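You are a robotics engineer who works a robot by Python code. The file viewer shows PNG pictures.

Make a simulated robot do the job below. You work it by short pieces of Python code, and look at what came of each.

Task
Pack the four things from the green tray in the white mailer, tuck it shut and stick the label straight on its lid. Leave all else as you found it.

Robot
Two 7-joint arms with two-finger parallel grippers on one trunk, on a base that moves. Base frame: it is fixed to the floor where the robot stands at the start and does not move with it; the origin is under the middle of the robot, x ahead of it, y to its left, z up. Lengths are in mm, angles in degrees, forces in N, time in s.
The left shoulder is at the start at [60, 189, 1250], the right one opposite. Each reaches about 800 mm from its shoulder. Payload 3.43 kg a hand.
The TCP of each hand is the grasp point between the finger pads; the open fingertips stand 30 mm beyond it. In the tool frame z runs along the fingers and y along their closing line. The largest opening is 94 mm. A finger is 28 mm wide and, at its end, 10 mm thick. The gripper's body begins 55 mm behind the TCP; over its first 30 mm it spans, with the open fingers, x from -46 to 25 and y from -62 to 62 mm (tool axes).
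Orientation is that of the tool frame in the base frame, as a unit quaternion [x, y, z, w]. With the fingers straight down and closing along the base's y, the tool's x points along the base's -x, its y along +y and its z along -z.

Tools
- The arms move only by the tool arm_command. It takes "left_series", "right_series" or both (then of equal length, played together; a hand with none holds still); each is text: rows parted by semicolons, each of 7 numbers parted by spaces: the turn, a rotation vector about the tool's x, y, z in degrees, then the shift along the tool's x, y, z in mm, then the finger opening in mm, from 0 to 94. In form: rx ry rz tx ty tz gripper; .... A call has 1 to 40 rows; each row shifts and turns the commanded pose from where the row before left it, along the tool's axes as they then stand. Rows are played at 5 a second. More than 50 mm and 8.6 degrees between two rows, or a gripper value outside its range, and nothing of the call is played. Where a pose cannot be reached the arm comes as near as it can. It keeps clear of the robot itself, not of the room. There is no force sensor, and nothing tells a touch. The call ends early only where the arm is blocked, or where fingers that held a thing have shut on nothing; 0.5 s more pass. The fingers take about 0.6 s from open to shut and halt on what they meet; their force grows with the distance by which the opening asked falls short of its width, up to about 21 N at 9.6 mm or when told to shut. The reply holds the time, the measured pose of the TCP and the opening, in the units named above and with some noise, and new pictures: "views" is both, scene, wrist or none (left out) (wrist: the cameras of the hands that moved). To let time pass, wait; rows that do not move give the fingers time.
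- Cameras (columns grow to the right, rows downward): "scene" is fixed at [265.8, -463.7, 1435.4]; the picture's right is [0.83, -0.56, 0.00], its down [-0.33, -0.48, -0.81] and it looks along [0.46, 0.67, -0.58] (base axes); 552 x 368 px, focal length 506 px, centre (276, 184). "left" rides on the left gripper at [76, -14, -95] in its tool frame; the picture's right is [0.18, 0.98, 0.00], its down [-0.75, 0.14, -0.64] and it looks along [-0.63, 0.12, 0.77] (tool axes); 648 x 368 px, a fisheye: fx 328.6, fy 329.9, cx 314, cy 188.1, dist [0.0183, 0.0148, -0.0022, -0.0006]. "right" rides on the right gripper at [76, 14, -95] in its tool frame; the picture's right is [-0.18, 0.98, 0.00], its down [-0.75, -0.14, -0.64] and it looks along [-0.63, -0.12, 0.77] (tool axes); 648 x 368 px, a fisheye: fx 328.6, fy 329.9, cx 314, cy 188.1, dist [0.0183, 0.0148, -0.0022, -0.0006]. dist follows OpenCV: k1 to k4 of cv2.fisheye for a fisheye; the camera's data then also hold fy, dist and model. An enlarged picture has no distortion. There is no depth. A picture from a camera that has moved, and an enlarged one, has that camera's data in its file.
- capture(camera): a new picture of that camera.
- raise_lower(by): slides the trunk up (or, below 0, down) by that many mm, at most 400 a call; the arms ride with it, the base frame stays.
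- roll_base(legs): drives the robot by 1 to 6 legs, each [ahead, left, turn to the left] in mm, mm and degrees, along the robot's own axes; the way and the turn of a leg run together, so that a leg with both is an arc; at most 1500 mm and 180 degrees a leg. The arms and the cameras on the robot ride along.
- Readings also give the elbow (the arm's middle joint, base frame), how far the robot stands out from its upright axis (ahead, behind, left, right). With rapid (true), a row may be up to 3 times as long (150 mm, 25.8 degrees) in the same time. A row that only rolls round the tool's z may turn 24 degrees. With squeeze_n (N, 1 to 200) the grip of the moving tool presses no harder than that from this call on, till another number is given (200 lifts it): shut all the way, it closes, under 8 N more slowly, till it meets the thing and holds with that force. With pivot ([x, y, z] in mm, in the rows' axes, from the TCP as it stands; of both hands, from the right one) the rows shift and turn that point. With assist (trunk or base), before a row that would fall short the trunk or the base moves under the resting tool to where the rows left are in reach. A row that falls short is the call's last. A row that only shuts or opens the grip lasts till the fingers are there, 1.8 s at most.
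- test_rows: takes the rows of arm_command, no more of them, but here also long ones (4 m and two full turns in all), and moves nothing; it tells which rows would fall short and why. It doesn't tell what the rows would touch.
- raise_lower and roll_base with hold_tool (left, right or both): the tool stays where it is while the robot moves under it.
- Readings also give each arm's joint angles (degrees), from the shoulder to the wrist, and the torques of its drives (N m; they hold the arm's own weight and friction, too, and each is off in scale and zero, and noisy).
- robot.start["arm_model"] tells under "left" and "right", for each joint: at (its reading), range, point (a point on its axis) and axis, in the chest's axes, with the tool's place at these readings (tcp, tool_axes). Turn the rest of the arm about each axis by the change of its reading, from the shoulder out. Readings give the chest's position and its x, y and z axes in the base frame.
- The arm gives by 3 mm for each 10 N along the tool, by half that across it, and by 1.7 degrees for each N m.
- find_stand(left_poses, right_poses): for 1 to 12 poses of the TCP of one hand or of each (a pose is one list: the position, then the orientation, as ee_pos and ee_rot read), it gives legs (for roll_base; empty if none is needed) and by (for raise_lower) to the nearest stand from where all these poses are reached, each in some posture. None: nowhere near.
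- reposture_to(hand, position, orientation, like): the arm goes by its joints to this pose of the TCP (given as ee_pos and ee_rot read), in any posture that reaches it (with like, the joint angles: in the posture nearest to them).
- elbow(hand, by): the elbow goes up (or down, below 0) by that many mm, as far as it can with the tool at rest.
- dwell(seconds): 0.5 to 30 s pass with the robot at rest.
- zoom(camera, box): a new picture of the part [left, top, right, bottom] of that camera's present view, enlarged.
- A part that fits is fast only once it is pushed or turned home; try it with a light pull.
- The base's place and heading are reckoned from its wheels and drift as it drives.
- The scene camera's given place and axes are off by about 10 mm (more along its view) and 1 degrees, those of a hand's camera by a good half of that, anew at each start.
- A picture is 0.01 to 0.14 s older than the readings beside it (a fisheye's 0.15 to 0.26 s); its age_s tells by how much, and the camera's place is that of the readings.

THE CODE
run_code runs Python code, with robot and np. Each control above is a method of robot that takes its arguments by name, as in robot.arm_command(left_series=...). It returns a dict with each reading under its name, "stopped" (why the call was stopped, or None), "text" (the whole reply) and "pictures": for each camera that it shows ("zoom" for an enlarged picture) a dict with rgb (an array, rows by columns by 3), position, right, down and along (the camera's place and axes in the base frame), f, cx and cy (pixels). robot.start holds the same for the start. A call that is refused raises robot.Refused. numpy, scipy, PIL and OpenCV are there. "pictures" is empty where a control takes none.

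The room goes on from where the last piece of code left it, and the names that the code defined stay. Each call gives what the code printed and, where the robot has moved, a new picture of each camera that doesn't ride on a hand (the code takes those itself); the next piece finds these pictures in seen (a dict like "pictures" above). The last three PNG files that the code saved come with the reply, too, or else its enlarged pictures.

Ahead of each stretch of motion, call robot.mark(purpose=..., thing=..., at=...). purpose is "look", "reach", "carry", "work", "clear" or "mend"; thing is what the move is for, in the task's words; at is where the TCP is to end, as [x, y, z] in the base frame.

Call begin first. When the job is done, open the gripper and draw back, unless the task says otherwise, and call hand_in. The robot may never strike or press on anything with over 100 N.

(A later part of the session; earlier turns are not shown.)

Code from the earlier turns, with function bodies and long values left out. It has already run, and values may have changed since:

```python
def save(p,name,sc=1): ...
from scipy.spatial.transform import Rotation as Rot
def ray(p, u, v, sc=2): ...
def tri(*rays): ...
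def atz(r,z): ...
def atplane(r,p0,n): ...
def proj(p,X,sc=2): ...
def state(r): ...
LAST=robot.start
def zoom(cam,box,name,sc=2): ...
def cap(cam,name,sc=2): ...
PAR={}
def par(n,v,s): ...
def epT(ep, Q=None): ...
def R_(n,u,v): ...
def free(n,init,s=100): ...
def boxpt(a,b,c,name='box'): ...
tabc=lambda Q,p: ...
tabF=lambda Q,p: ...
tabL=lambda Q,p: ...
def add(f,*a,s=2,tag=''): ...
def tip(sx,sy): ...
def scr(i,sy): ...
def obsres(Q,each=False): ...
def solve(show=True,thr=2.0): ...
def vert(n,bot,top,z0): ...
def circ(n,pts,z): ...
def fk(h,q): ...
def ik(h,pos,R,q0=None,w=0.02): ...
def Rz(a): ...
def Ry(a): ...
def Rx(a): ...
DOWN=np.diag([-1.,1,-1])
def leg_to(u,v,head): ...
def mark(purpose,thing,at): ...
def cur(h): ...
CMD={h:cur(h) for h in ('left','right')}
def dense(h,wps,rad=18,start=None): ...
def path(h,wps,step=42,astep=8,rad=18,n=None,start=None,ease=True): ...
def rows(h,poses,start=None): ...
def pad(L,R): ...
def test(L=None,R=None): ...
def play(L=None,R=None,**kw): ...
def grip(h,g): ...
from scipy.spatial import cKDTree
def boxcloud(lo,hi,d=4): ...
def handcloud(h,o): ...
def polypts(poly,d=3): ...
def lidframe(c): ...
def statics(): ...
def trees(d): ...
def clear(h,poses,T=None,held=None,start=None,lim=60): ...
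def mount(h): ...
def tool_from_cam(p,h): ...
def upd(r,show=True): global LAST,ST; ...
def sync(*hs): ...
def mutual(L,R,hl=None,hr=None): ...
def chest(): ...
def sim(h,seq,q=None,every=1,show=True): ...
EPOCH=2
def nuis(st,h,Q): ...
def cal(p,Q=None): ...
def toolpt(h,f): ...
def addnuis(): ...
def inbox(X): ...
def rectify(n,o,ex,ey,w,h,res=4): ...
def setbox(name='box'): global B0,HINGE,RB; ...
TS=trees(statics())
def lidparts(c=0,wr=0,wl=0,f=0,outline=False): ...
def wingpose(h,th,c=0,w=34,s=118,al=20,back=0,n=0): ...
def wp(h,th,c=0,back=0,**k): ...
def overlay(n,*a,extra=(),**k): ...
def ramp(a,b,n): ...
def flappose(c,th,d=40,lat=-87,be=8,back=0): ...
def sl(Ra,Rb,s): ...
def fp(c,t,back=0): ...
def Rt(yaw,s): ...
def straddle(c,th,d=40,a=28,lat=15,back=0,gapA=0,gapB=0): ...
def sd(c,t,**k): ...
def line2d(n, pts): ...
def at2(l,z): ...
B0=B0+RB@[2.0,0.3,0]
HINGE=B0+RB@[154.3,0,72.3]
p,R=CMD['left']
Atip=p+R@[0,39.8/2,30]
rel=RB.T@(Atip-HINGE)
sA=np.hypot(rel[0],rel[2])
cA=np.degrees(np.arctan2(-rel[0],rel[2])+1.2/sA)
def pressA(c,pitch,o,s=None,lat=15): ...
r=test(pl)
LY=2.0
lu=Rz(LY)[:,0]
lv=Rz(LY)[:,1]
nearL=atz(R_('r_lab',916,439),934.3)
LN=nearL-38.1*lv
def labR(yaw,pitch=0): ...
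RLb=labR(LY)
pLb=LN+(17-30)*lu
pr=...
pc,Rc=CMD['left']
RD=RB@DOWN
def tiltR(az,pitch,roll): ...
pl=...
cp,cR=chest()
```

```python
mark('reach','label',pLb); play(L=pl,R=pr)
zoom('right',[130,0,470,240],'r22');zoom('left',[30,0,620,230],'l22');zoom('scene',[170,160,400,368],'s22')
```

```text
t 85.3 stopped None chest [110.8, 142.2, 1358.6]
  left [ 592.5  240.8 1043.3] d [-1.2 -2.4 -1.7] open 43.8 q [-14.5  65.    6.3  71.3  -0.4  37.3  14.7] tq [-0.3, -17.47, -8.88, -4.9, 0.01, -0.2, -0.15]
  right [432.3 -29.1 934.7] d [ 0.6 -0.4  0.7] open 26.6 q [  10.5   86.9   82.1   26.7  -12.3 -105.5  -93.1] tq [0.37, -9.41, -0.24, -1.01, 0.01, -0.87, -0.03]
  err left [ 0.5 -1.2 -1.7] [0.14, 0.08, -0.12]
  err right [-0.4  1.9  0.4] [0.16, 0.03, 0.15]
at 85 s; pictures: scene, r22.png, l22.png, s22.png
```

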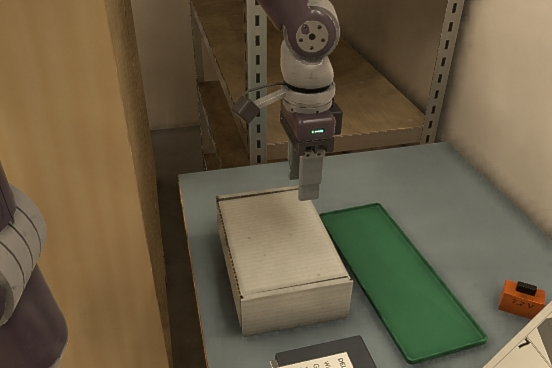

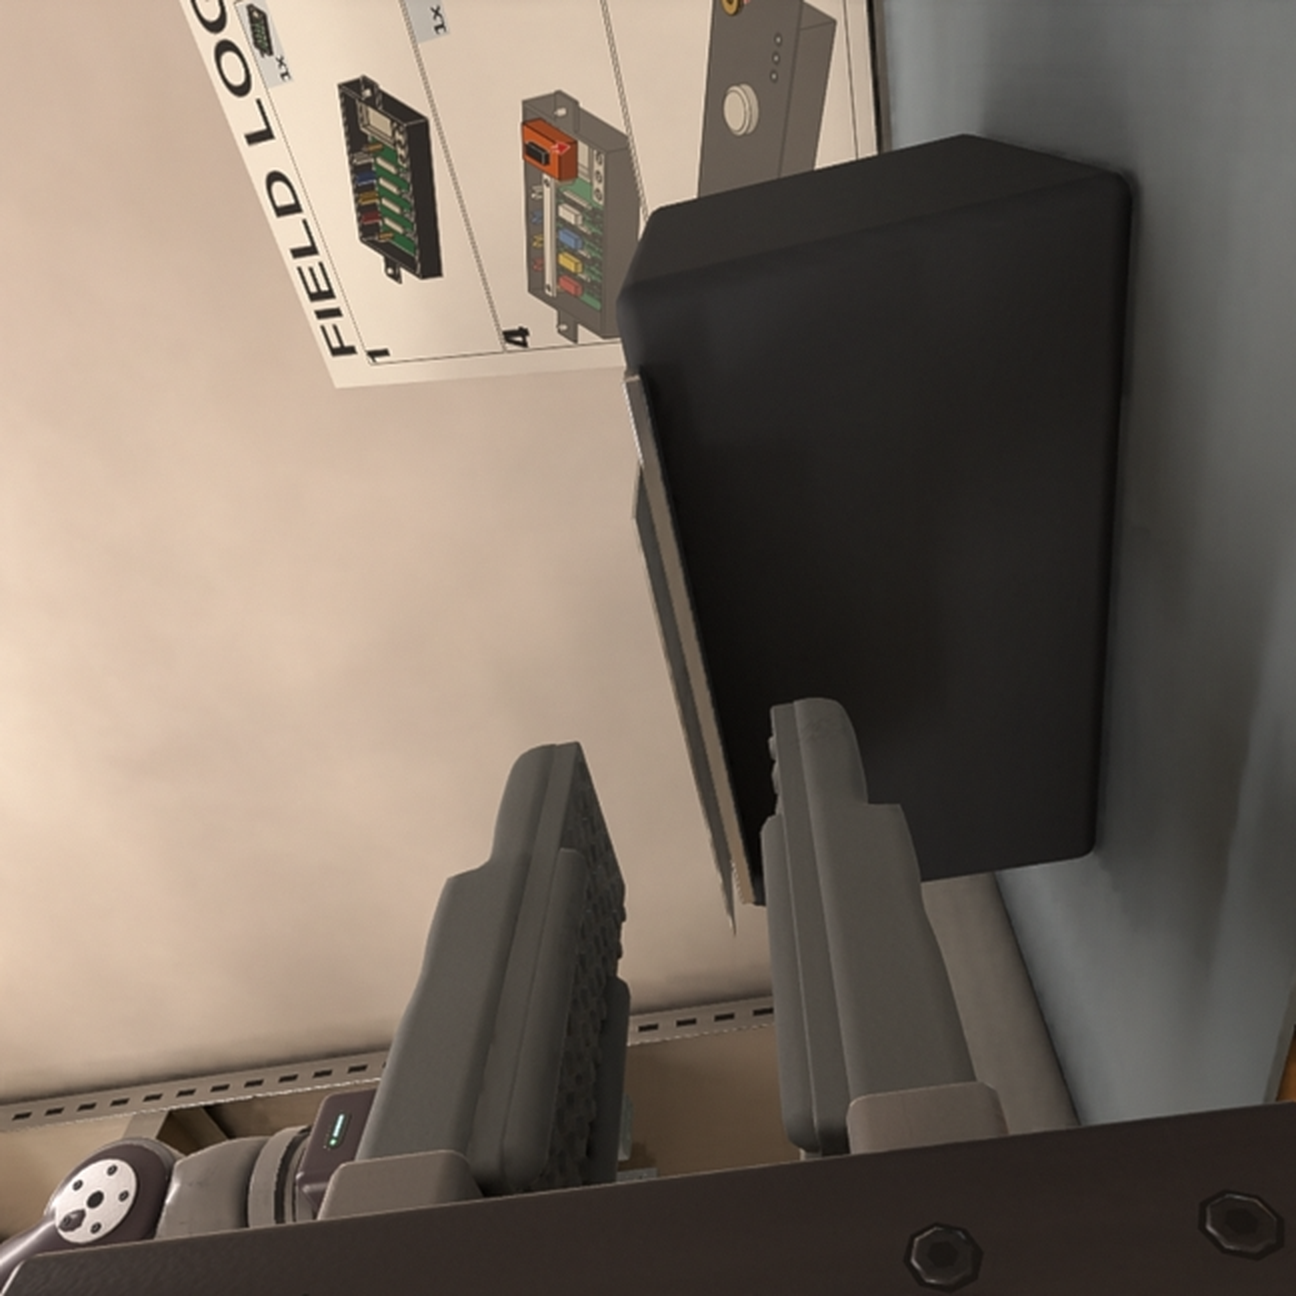

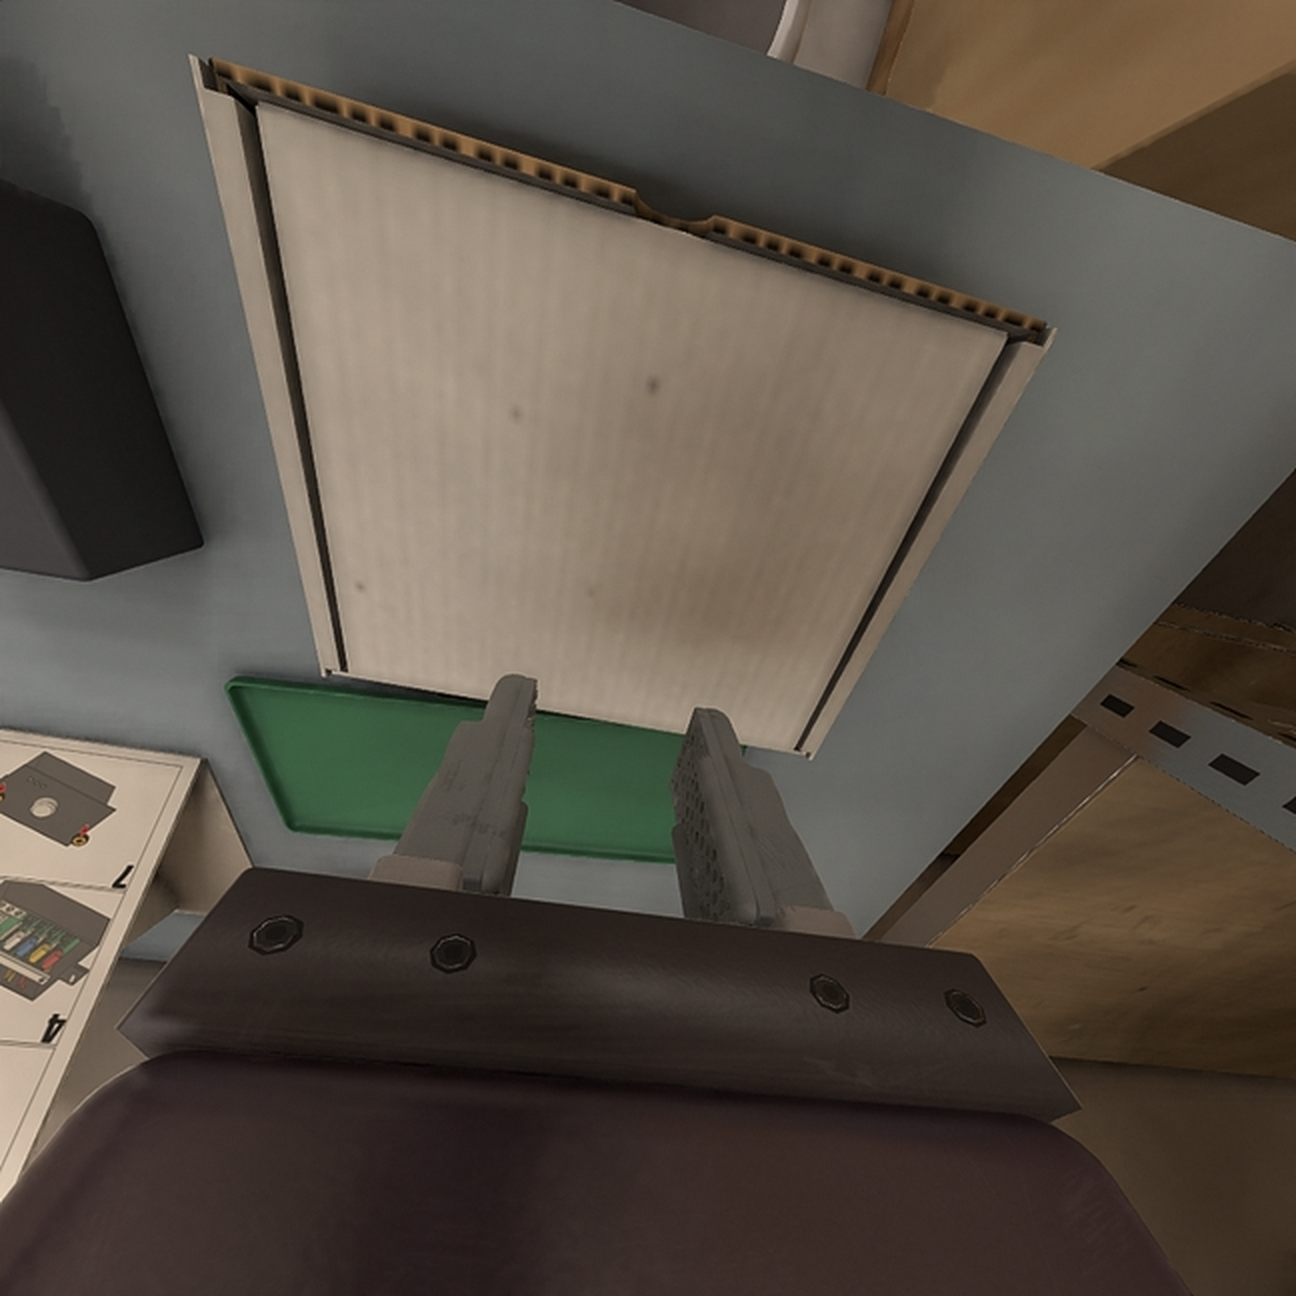

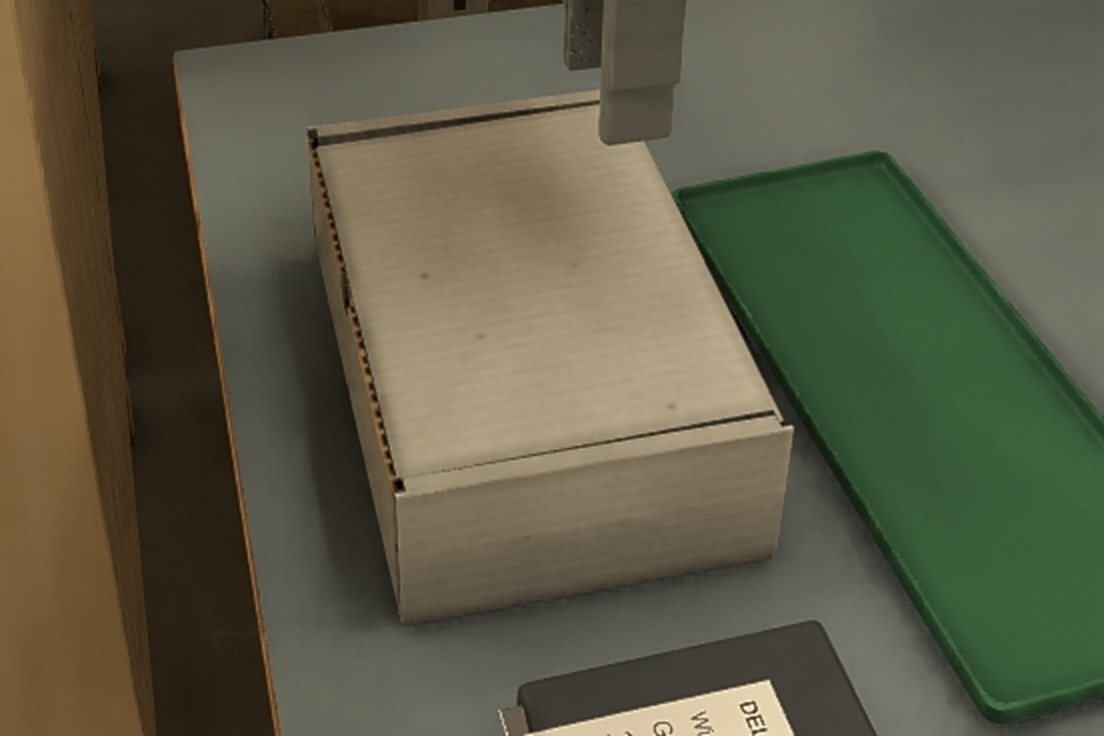

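```python
print(tri(R_('r22',735,937),R_('r_lab',916,439),R_('l13',342,836)))
cR_=atplane(R_('r22',633,517),LN-38.1*lv,lv); print(cR_, 'bar',atplane(R_('r22',624,378),LN-50*lv,lv))
zt=PAR['tab'][2]+74
for n,qs in (('l22',[(189,54),(1057,328),(812,759),(323,677)]),('s22',[(394,494),(307,128),(793,426)])):
    print(n,[atz(R_(n,*q),zt) for q in qs])
print('spots',tri(R_('l22',653,385),R_('s22',425,275)),tri(R_('l22',517,413),R_('s22',480,336)),tri(R_('l22',360,586),R_('s22',671,407)))
if abs(cR_[2]-934.3)<3 and abs(cR_[0]-472)<4:
    CMD['right']=(CMD['right'][0]+[0,1,0.3],CMD['right'][1])
    pLb=LN+(19-30)*lu; pLb[2]=934.2
    pr=path('right',[(pLb,RLb,18)],step=14)
    play(R=pr+[pr[-1]]+[(pLb,RLb,0)],squeeze_n=200)
    zoom('right',[130,0,470,240],'r23');zoom('scene',[230,310,390,368],'s23')
```

```text
(array([471.1,   8.3, 933.6]), array([1. , 1. , 0.9]))
[472.6 -67.7 934.6] bar [496.5 -78.8 934.2]
l22 [array([474.7, 115.4, 934.4]), array([474.3, 354.9, 934.4]), array([629.4, 355.2, 934.4]), array([631.6, 116.8, 934.4])]
s22 [array([476.2, 121. , 934.4]), array([475.2, 357.8, 934.4]), array([632.9, 121.5, 934.4])]
spots (array([509.8, 238.9, 935.7]), array([0.3, 0.3])) (array([524.7, 197. , 935.2]), array([0.3, 0.3])) (array([588.5, 139.6, 936.4]), array([0.5, 0.5]))
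t 87.0 stopped None chest [109.8, 143.7, 1358.6]
  left [ 594.   241.1 1044.8] d [-0.3 -2.1  0.4] open 43.8 q [-14.5  65.1   6.3  71.2  -0.4  37.3  14.6] tq [-0.37, -16.53, -9.29, -5.39, 0.04, -0.11, -0.11]
  right [459.  -30.3 935.4] d [-0.9 -0.1 -0. ] open 0.0 q [   8.9   86.5   79.    26.2  -10.4 -102.   -92. ] tq [0.01, -7.76, -0.46, -0.98, 0.19, -0.02, 0.11]
  err right [-0.6 -0.2  1.2] [0.04, -0.37, 0.15]
at 87 s; pictures: scene, r23.png, s23.png
```

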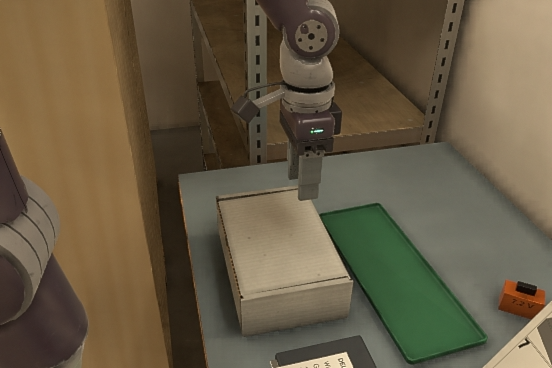

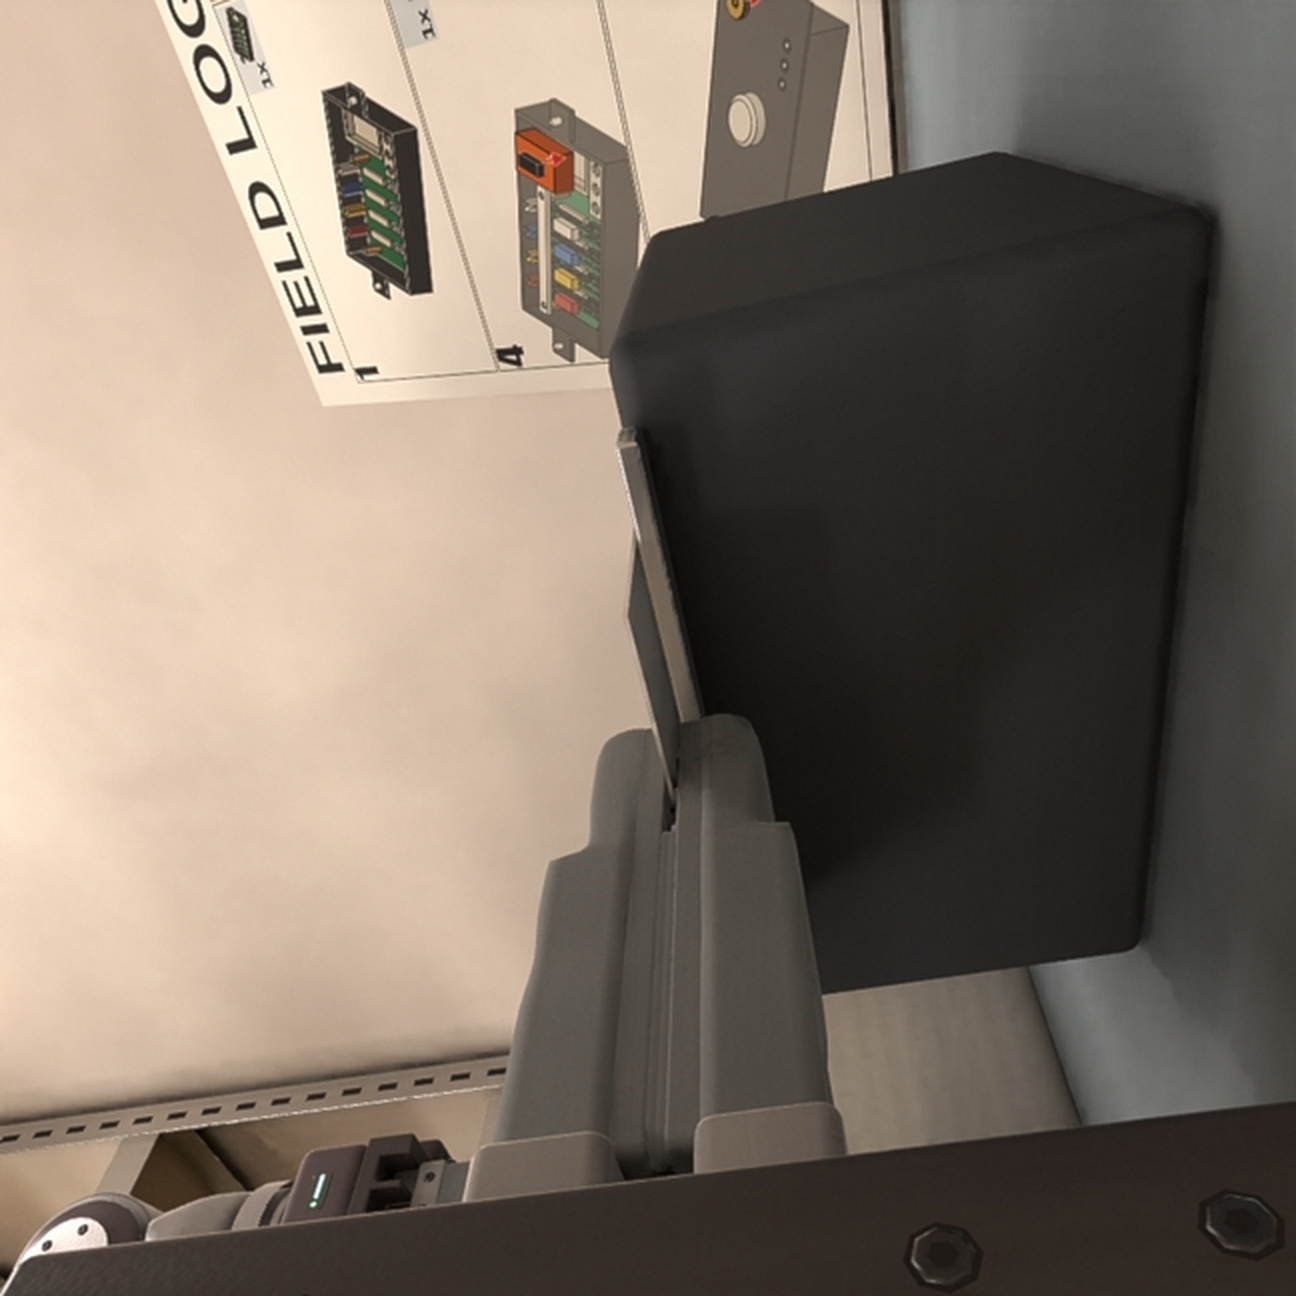

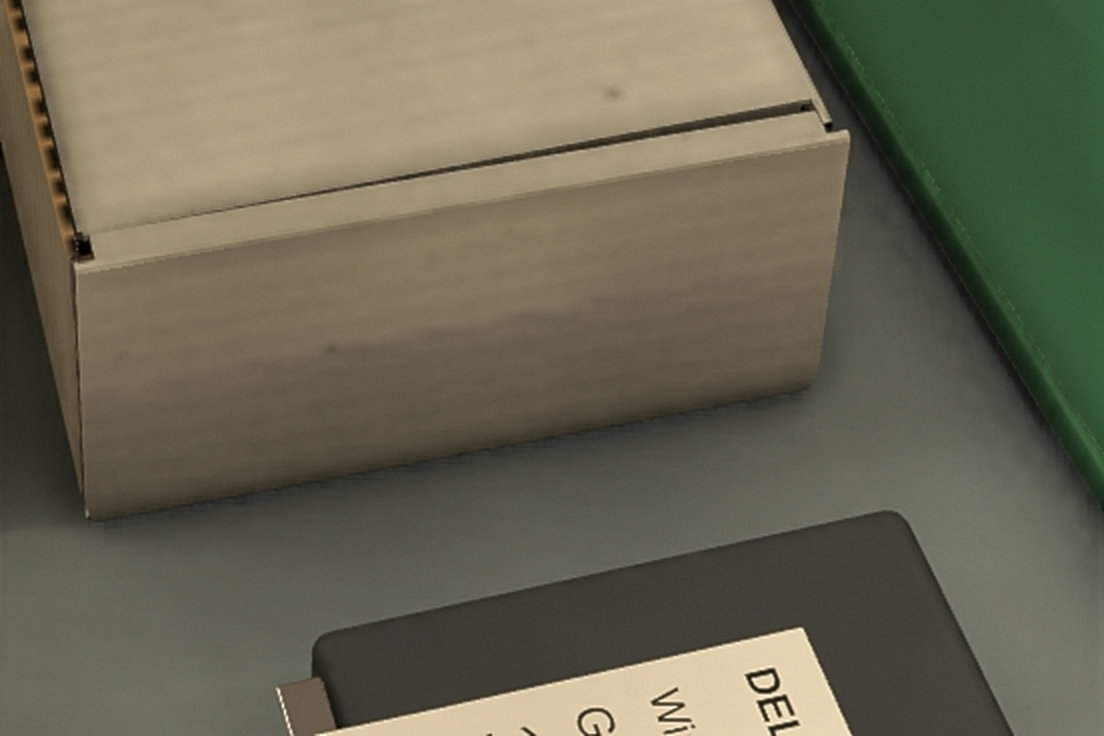

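```python
mark('carry','label',(484,239,953))
pr=path('right',[(pLb-7*lu+[0,0,12],RLb,0)],step=5)
try: play(R=pr)
finally:
    zoom('right',[130,0,470,240],'r24');zoom('scene',[230,310,390,368],'s24')
```

```text
t 88.2 stopped None chest [112.0, 141.2, 1358.9]
  left [ 594.5  242.5 1044. ] d [ 0.7 -2.6 -0. ] open 43.8 q [-14.4  65.1   6.3  71.3  -0.4  37.3  14.6] tq [-0.64, -17.7, -8.77, -4.86, 0.02, -0.28, -0.04]
  right [452.7 -31.  945.8] d [ 0.4 -0.1 -0. ] open 0.5 q [   9.5   82.3   82.6   28.7  -11.1 -103.3  -92.3] tq [0.54, -9.07, -1.31, -1.41, -0.06, -0.96, -0.01]
  err right [ 0.1 -0.7 -0.4] [0.23, 0.14, 0.13]
at 88 s; pictures: scene, r24.png, s24.png
```

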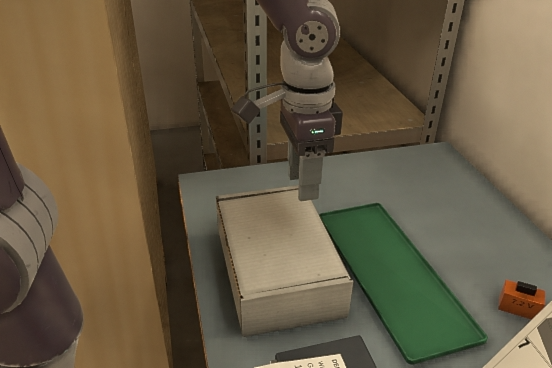

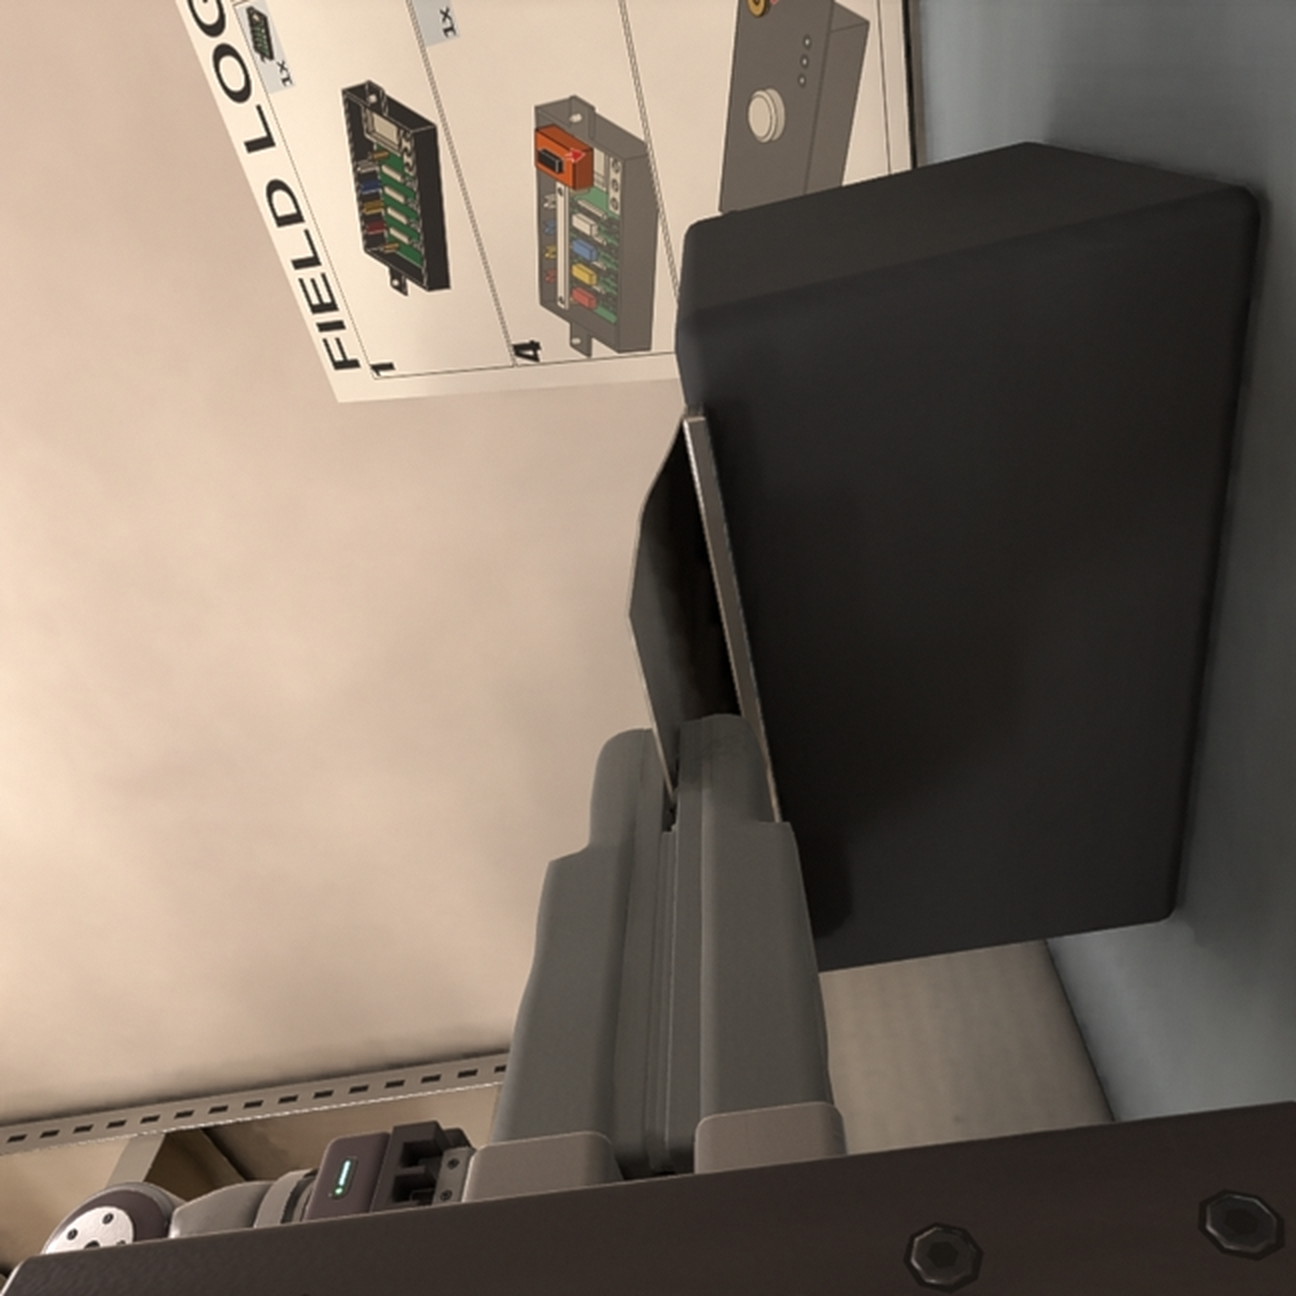

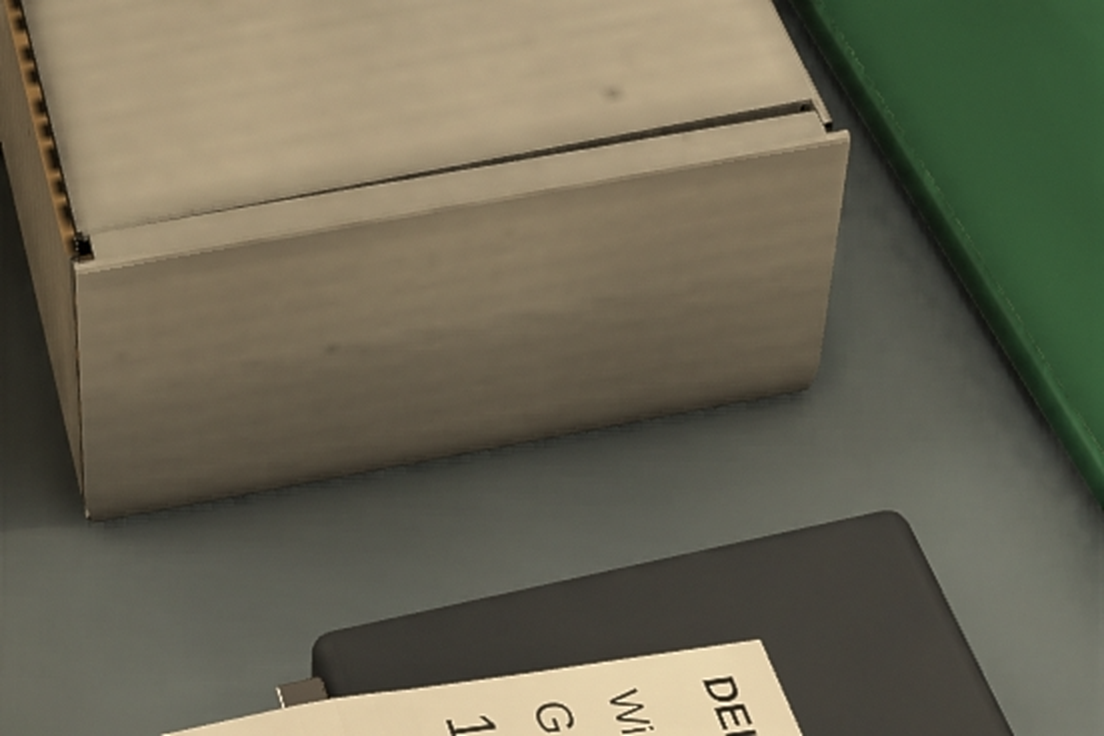

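```python
pr=path('right',[((452,-28,990),),((460,40,1022),labR(1))],step=26,rad=14)
try: play(R=pr)
finally:
    zoom('right',[130,0,470,240],'r25');zoom('scene',[200,240,390,368],'s25');zoom('left',[0,0,250,200],'l25')
```

```text
t 90.2 stopped None chest [111.8, 142.3, 1362.3]
  left [ 594.2  242.8 1044.1] d [ 0.7 -2.6  0.1] open 43.8 q [-14.5  63.8  10.7  68.   -0.4  37.5  14.6] tq [-0.52, -17.3, -8.92, -4.83, 0.04, -0.27, -0.08]
  right [ 459.8   39.6 1021.6] d [-0.1 -0.3 -2.1] open 0.5 q [ -20.1   60.3   85.6   51.3   20.7 -106.3  -83.9] tq [0.73, -9.62, -2.9, -1.28, 0.09, -0.95, -0.03]
  err right [-0.2 -0.4 -0.4] [-0.03, 0.05, 0.03]
at 90 s; pictures: scene, r25.png, s25.png, l25.png
```

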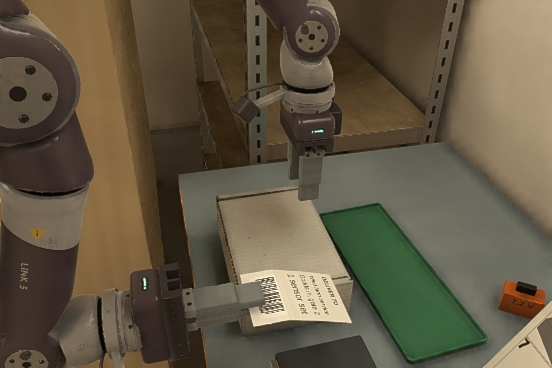

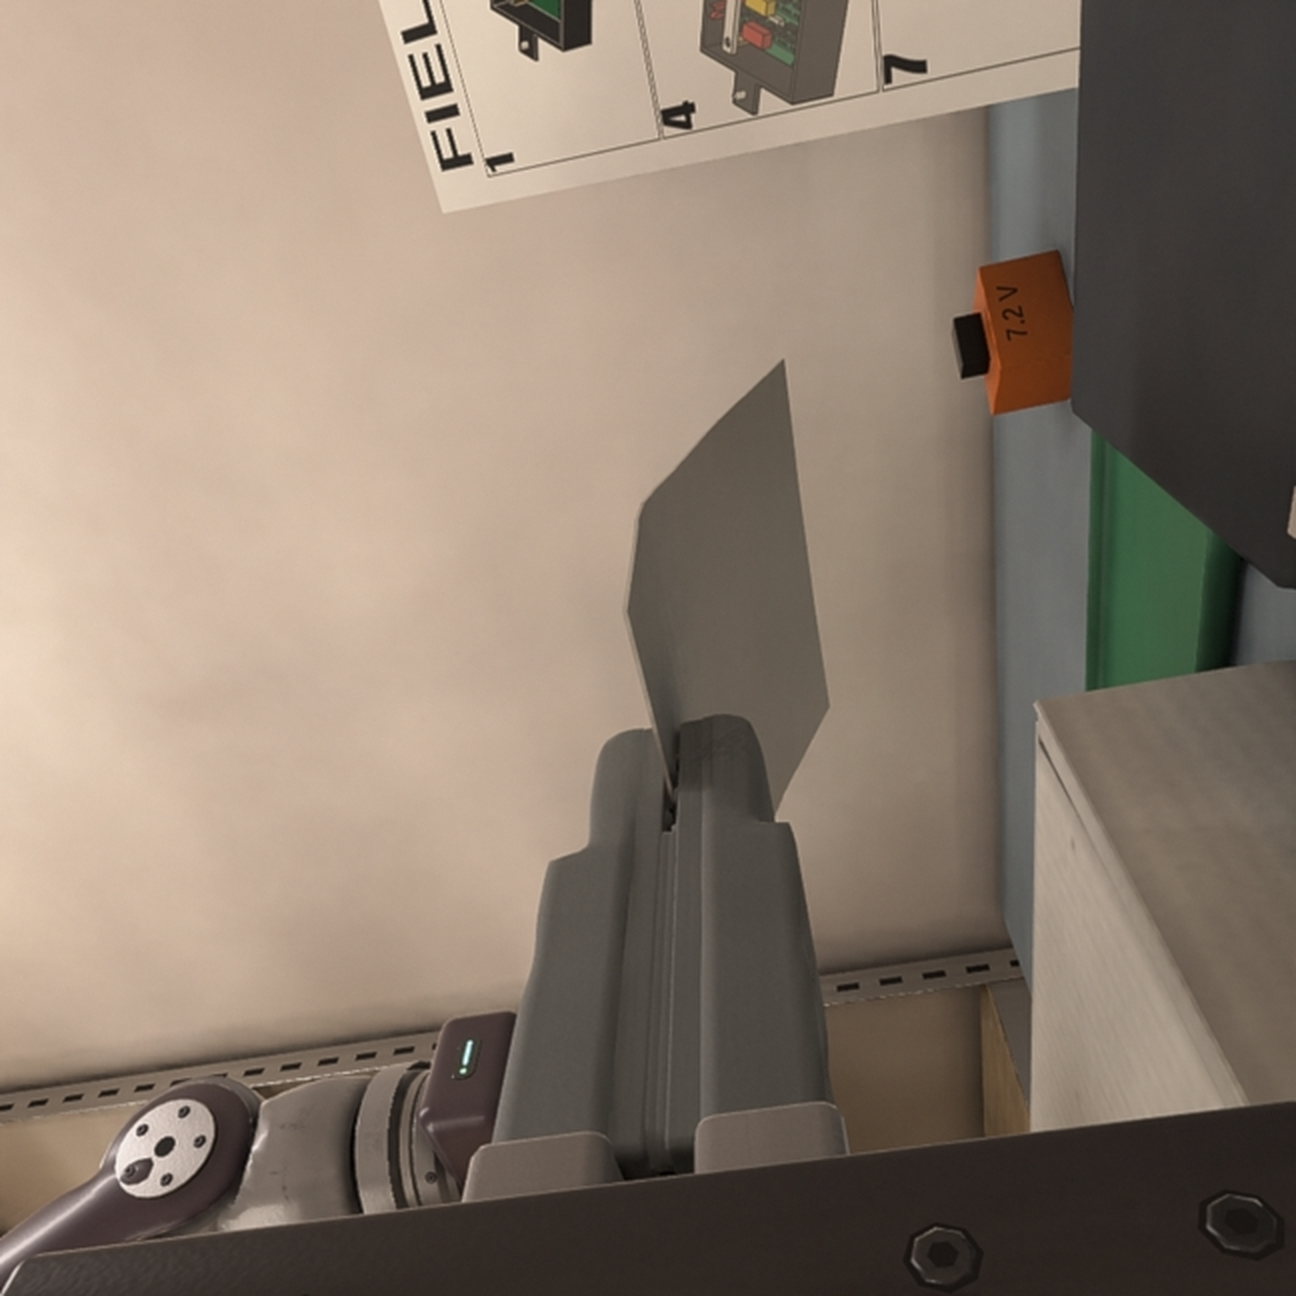

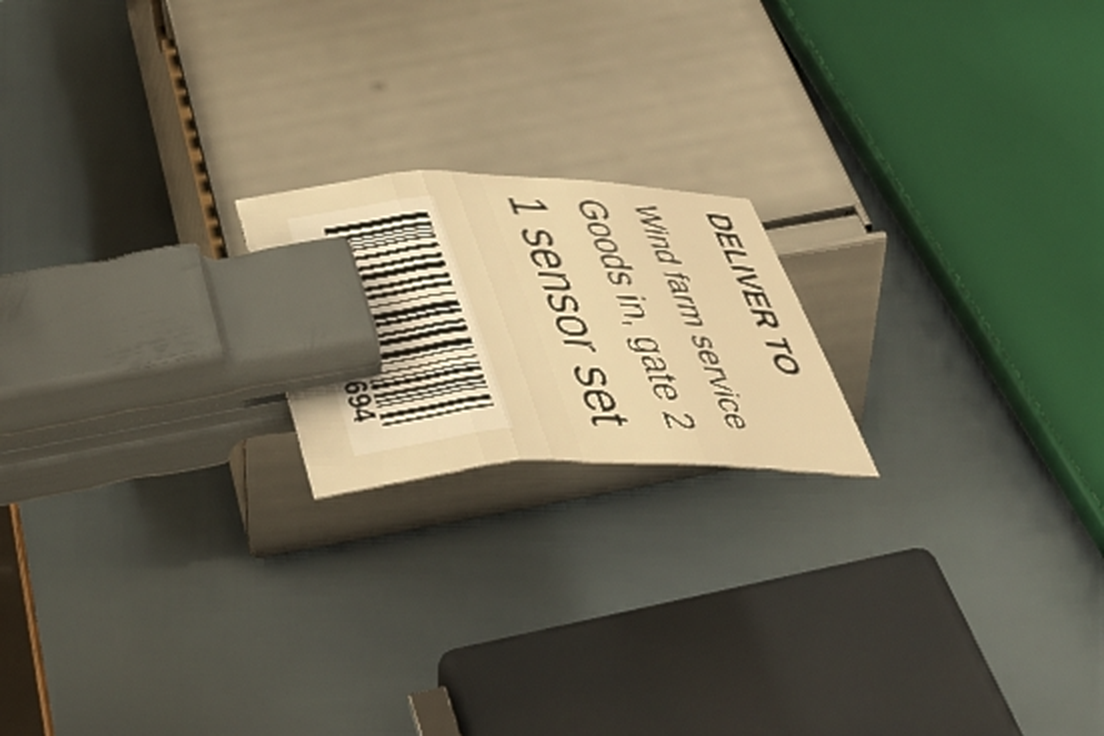

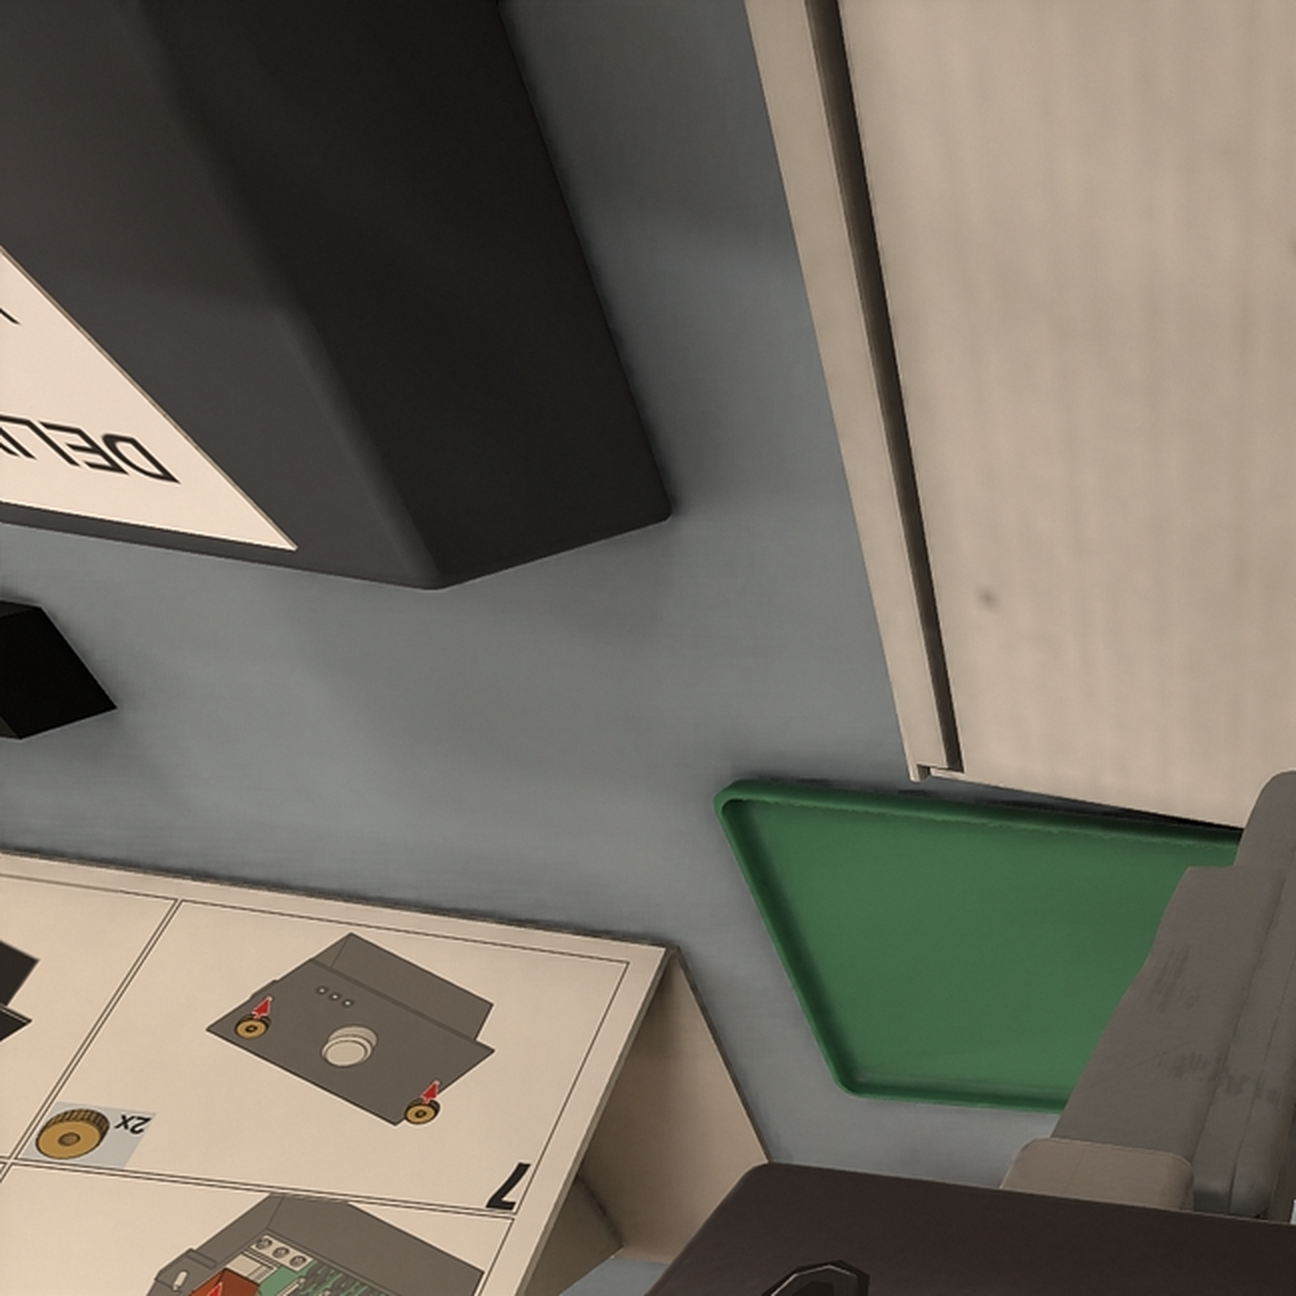

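```python
p,R=cur('right')
for a,b in [((784,358),(879,477)),((830,706),(750,199)),((626,612),(316,499))]:
    X,e=tri(R_('r25',*a),R_('s25',*b)); print(X,e,R.T@(X-p))
print(R.T@(atz(R_('s25',235,200),p[2])-p),R.T@(atz(R_('s25',316,499),p[2])-p))
RB=Rz(0.35); B0=np.array([475.0,237.3,PAR['tab'][2]]); HINGE=B0+RB@[154.3,0,72.3]; TS['walls']=cKDTree(statics()['walls']); TS.pop('label'); TL=trees(lidparts(90,87,87,90))
ZL=934.6
def labpose(tipu,h,tilt,lat=0,yaw=0.35):
    R=labR(yaw,tilt); tip_=B0+RB@[tipu,lat,0]; tip_[2]=ZL+h
    return tip_-30*R[:,2],R,0
pr=path('right',[((480,140,992),labR(0.5)),labpose(46,42,2)],step=30,rad=20)
clear('right',pr); mutual(None,pr); r=test(R=pr+[labpose(43,13,12)])
if 'every row is in reach' in r['text']:
    play(R=pr)
    zoom('right',[130,0,470,240],'r26');zoom('scene',[170,160,400,340],'s26');zoom('left',[30,0,620,230],'l26')
```

```text
[581.6   3.6 996.7] [0.2 0.2] [ 38.3  24.9 121.2]
[580.8  79.6 996.7] [0.3 0.3] [-37.8  24.9 121.8]
[ 472.5    1.8 1021.6] [0.1 0.1] [38.1  0.1 12.1]
[-38.6  -0.   12. ] [38.  0. 12.]
right 9 clear {'walls': (27.7, 8), 'lid': (29.8, 8), 'wr': (43.8, 4), 'flap': (30.4, 8)}
mutual 63.7 8
10 rows: right hand would fall short: row 7 (row 7: the arm would meet the robot's body; short by 18.0 mm and 0.0 degrees; the last pose is in reach with the trunk moved by -50.0 mm; with assist the robot looks for a place from which the rows are in reach)
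at 90 s; pictures: scene
```

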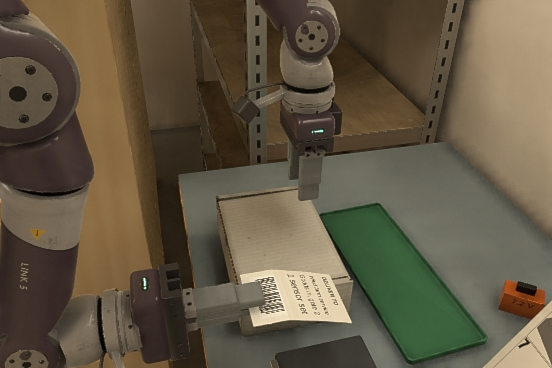

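```python
for tilt,h in [(6,50),(10,56),(14,62)]:
    pr=path('right',[((485,140,1008),labR(0.5,tilt*.7)),labpose(50,h,tilt)],step=30,rad=20)
    print(tilt,end=' ');test(R=pr+[labpose(48,h-15,tilt),labpose(45,25,max(tilt,10)),labpose(43,13,max(tilt,12)),labpose(43,20,max(tilt,12)),labpose(15,22,max(tilt,12))])
A,b=epT(EPOCH)
def tob(p,R,*_): return [*(A.T@(np.array(p)-b)).round(1).tolist(),*Rot.from_matrix(A.T@R).as_quat().round(4).tolist()]
print(robot.find_stand(left_poses=[tob((597,238,962),RD),tob((510,238,962),RD)],right_poses=[tob(*labpose(46,42,2)),tob(*labpose(43,13,12)),tob(*labpose(10,22,12))])['text'])
```

```text
6 14 rows: right hand would fall short: row 9 (row 9: the arm would meet the robot's body; short by 6.0 mm and 0.0 degrees; the last pose is in reach with the trunk moved by -50.0 mm; with assist the robot looks for a place from which the rows are in reach)
10 14 rows: right hand would fall short: row 11 (row 11: the arm would meet the robot's body; short by 16.0 mm and 0.0 degrees; the last pose is in reach with the trunk moved by -50.0 mm; with assist the robot looks for a place from which the rows are in reach)
14 14 rows: right hand would fall short: row 12 (row 12: the arm would meet the robot's body; short by 11.0 mm and 0.0 degrees; the last pose is in reach with the trunk moved by -50.0 mm; with assist the robot looks for a place from which the rows are in reach)
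legs: []
by: -200.0
at 90 s; pictures: scene
```

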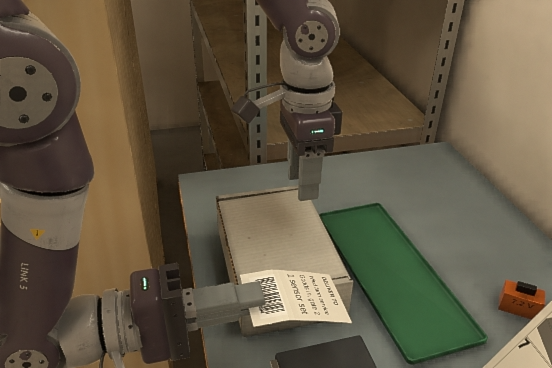

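```python
for nm,rp in [('place2',[labpose(46,42,2),labpose(43,13,12)]),('place12',[labpose(50,58,12),labpose(43,13,12)]),('+retract',[labpose(50,58,12),labpose(43,13,12),labpose(20,22,12,-25)]),('+retract0',[labpose(50,58,12),labpose(43,13,12),labpose(20,22,12)])]:
    print(nm,robot.find_stand(right_poses=[tob(*x) for x in rp])['text'].replace('\n',' '))
cp,cR=chest()
pr=path('right',[((485,140,1008),labR(0.5,7)),labpose(50,56,10)],step=30,rad=20)+[labpose(48,41,10),labpose(45,25,10),labpose(43,13,12),labpose(20,22,12,-25)]
for dz in (0,-70,-120):
    c2=cp+[0,0,dz]; print('dz',dz,'chest',c2)
    pre=[(*CMD['right'],cp+[0,0,z],cR,'') for z in np.linspace(0,dz,5)]
    sim('right',pre+[(p,R,c2,cR,'%d'%(i+1) if i>=len(pr)-4 else '') for i,(p,R,g) in enumerate(pr)])
    sim('left',[(CMD['left'][0],RD,c2,cR,'wait'),(np.array([597,238,962.]),RD,c2,cR,'dab')])
```

```text
place2 legs: [] by: -100.0
place12 legs: [] by: -100.0
+retract legs: [] by: -100.0
+retract0 legs: [] by: -100.0
dz 0 chest [  52.7  170.4 1363.3]
   right 10 [-54.1  71.3  61.8  39.7  55.8 -76.  -96. ] 0.0 elbow [ 252.8  180.4 1280.4]
   right 11 [-54.6  75.9  59.6  37.1  56.3 -76.  -96.2] 0.0 elbow [ 249.9  179.6 1264.2]
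   right 12 [-54.7  77.2  58.9  36.7  56.6 -74.  -96.2] 0.0 elbow [ 249.5  179.5 1260.2]
   right 13 [-55.6  71.3  65.6  41.7  56.3 -77.3 -91.3] 0.1 elbow [ 242.7  176.5 1274.8]
   left wait [-14.4  63.8  10.6  67.9  -0.   37.7  14.4] 0.0 elbow [ 404.5  287.5 1442.8]
   left dab [-14.7  79.    8.7  56.1  -0.   36.1  14.7] 0.1 elbow [ 414.9  283.2 1365.2]
dz -70 chest [  52.7  170.4 1293.3]
   right 10 [-54.2  52.2  67.8  53.5  55.7 -76.4 -95.5] 0.0 elbow [ 254.6  182.9 1281.1]
   right 11 [-54.6  56.3  66.8  50.9  56.1 -76.7 -95.1] 0.0 elbow [ 253.3  184.5 1265.7]
   right 12 [-54.7  57.4  66.3  50.4  56.3 -74.8 -95. ] 0.0 elbow [ 253.3  185.  1261.9]
   right 13 [-55.6  51.7  71.7  56.1  56.2 -77.8 -90.5] 0.1 elbow [ 245.2  180.1 1275.4]
   left wait [-14.4  54.7   9.1  73.   -0.   43.1  14.4] 0.0 elbow [ 387.8  291.6 1423.9]
   left dab [-14.7  67.    9.7  65.   -0.   38.2  14.7] 0.1 elbow [ 408.  285. 1358.]
dz -120 chest [  52.7  170.4 1243.3]
   right 10 [-54.2  40.6  68.   64.3  55.8 -76.  -96. ] 0.0 elbow [ 253.   180.6 1280.4]
   right 11 [-54.6  44.3  67.7  61.8  56.1 -76.6 -95.3] 0.0 elbow [ 252.8  183.7 1265.4]
   right 12 [-54.7  45.3  67.3  61.3  56.3 -74.7 -95.1] 0.0 elbow [ 253.   184.6 1261.7]
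   right 13 [-55.6  39.6  72.   67.5  56.3 -77.6 -90.8] 0.0 elbow [ 244.1  178.5 1275.2]
   left wait [-14.4  49.5   7.3  74.9  -0.   48.2  14.4] 0.0 elbow [ 373.5  295.1 1404.3]
   left dab [-14.7  60.    9.1  69.3  -0.   41.5  14.7] 0.0 elbow [ 397.9  287.5 1346.8]
at 90 s; pictures: scene
```

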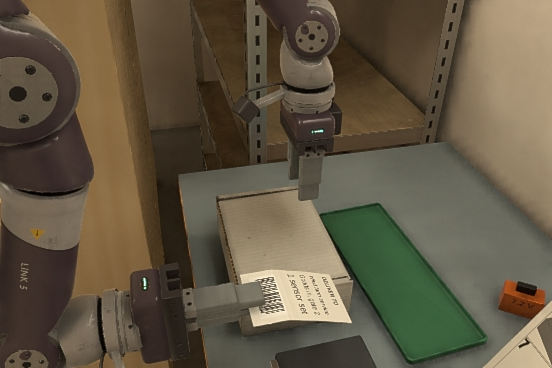

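```python
r=robot.raise_lower(by=-115,hold_tool='both'); upd(r)
print({h:cur(h)[0]-CMD[h][0] for h in CMD})
pr=path('right',[((483,140,998),labR(0.5,3)),labpose(48,47,5)],step=30,rad=20)
r=test(R=pr+[labpose(47,32,5),labpose(45,22,9),labpose(43,13,12),labpose(43,19,12),labpose(18,24,12,-10)])
if 'every row is in reach' in r['text']:
    play(R=pr)
    zoom('right',[130,0,470,240],'r26');zoom('scene',[170,160,400,340],'s26');zoom('left',[30,0,620,230],'l26')
```

```text
t 92.7 stopped None chest [112.4, 143.4, 1353.9]
  left [ 592.6  242.4 1044.6] d [-0.5 -1.8 -1.1] open 43.8 q [-14.4  61.   13.3  67.1  -0.3  38.5  14.5] tq [-0.47, -16.83, -9.08, -5.18, 0.03, -0.19, -0.1]
  right [ 460.8   39.9 1023.5] d [-0.7 -1.4 -1.3] open 0.5 q [ -20.1   57.1   86.    54.6   20.8 -106.8  -83.7] tq [0.24, -10.1, -2.99, -0.98, 0.18, -0.89, -0.01]
{'left': array([ 0.6,  0.4, -0.4]), 'right': array([ 0.8, -0.1,  1.5])}
14 rows: right hand would fall short: row 9 (row 9: the arm would meet the robot's body; short by 9.0 mm and 0.0 degrees; the last pose is in reach with the trunk moved by -50.0 mm; with assist the robot looks for a place from which the rows are in reach)
at 93 s; pictures: scene
```

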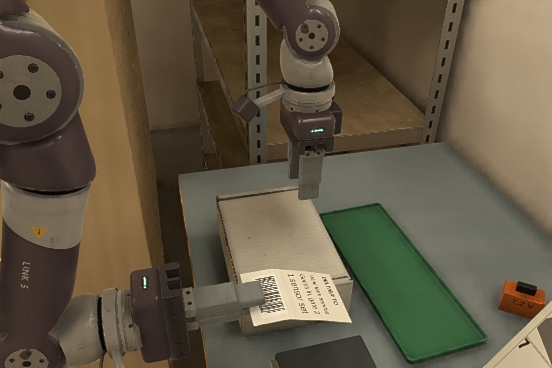

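```python
print(LAST['text'])
```

```text
time: 92.7
left_ee_pos: [643.2, 21.0, 1045.1]
left_ee_rot: [0.173, 0.985, 0.003, 0.001]
left_opening: 43.8
left_joint angles: [-14.4, 61.0, 13.3, 67.1, -0.3, 38.5, 14.5]
left_joint torques: [-0.47, -16.83, -9.08, -5.18, 0.03, -0.19, -0.1]
left_elbow: [477.6, 128.7, 1437.8]
right_ee_pos: [448.6, -122.4, 1024.0]
right_ee_rot: [-0.407, 0.578, -0.578, 0.408]
right_opening: 0.5
right_joint angles: [-20.1, 57.1, 86.0, 54.6, 20.8, -106.8, -83.7]
right_joint torques: [0.24, -10.1, -2.99, -0.98, 0.18, -0.89, -0.01]
right_elbow: [301.7, -54.7, 1293.0]
right hand out of reach, approached as far as the arm can: row 1
trunk travel left (down, up): [-926.0, 64.0]
robot x, y, heading: [108.1, 145.5, -19.9]
stands out: [594.0, 249.0, 268.0, 273.0]
chest position: [112.4, 143.4, 1353.9]
chest axes: [[0.9404, -0.34, -0.002], [0.34, 0.9404, 0.0001], [0.0018, -0.0008, 1.0]]
at 93 s; pictures: none, as the robot has not moved
```

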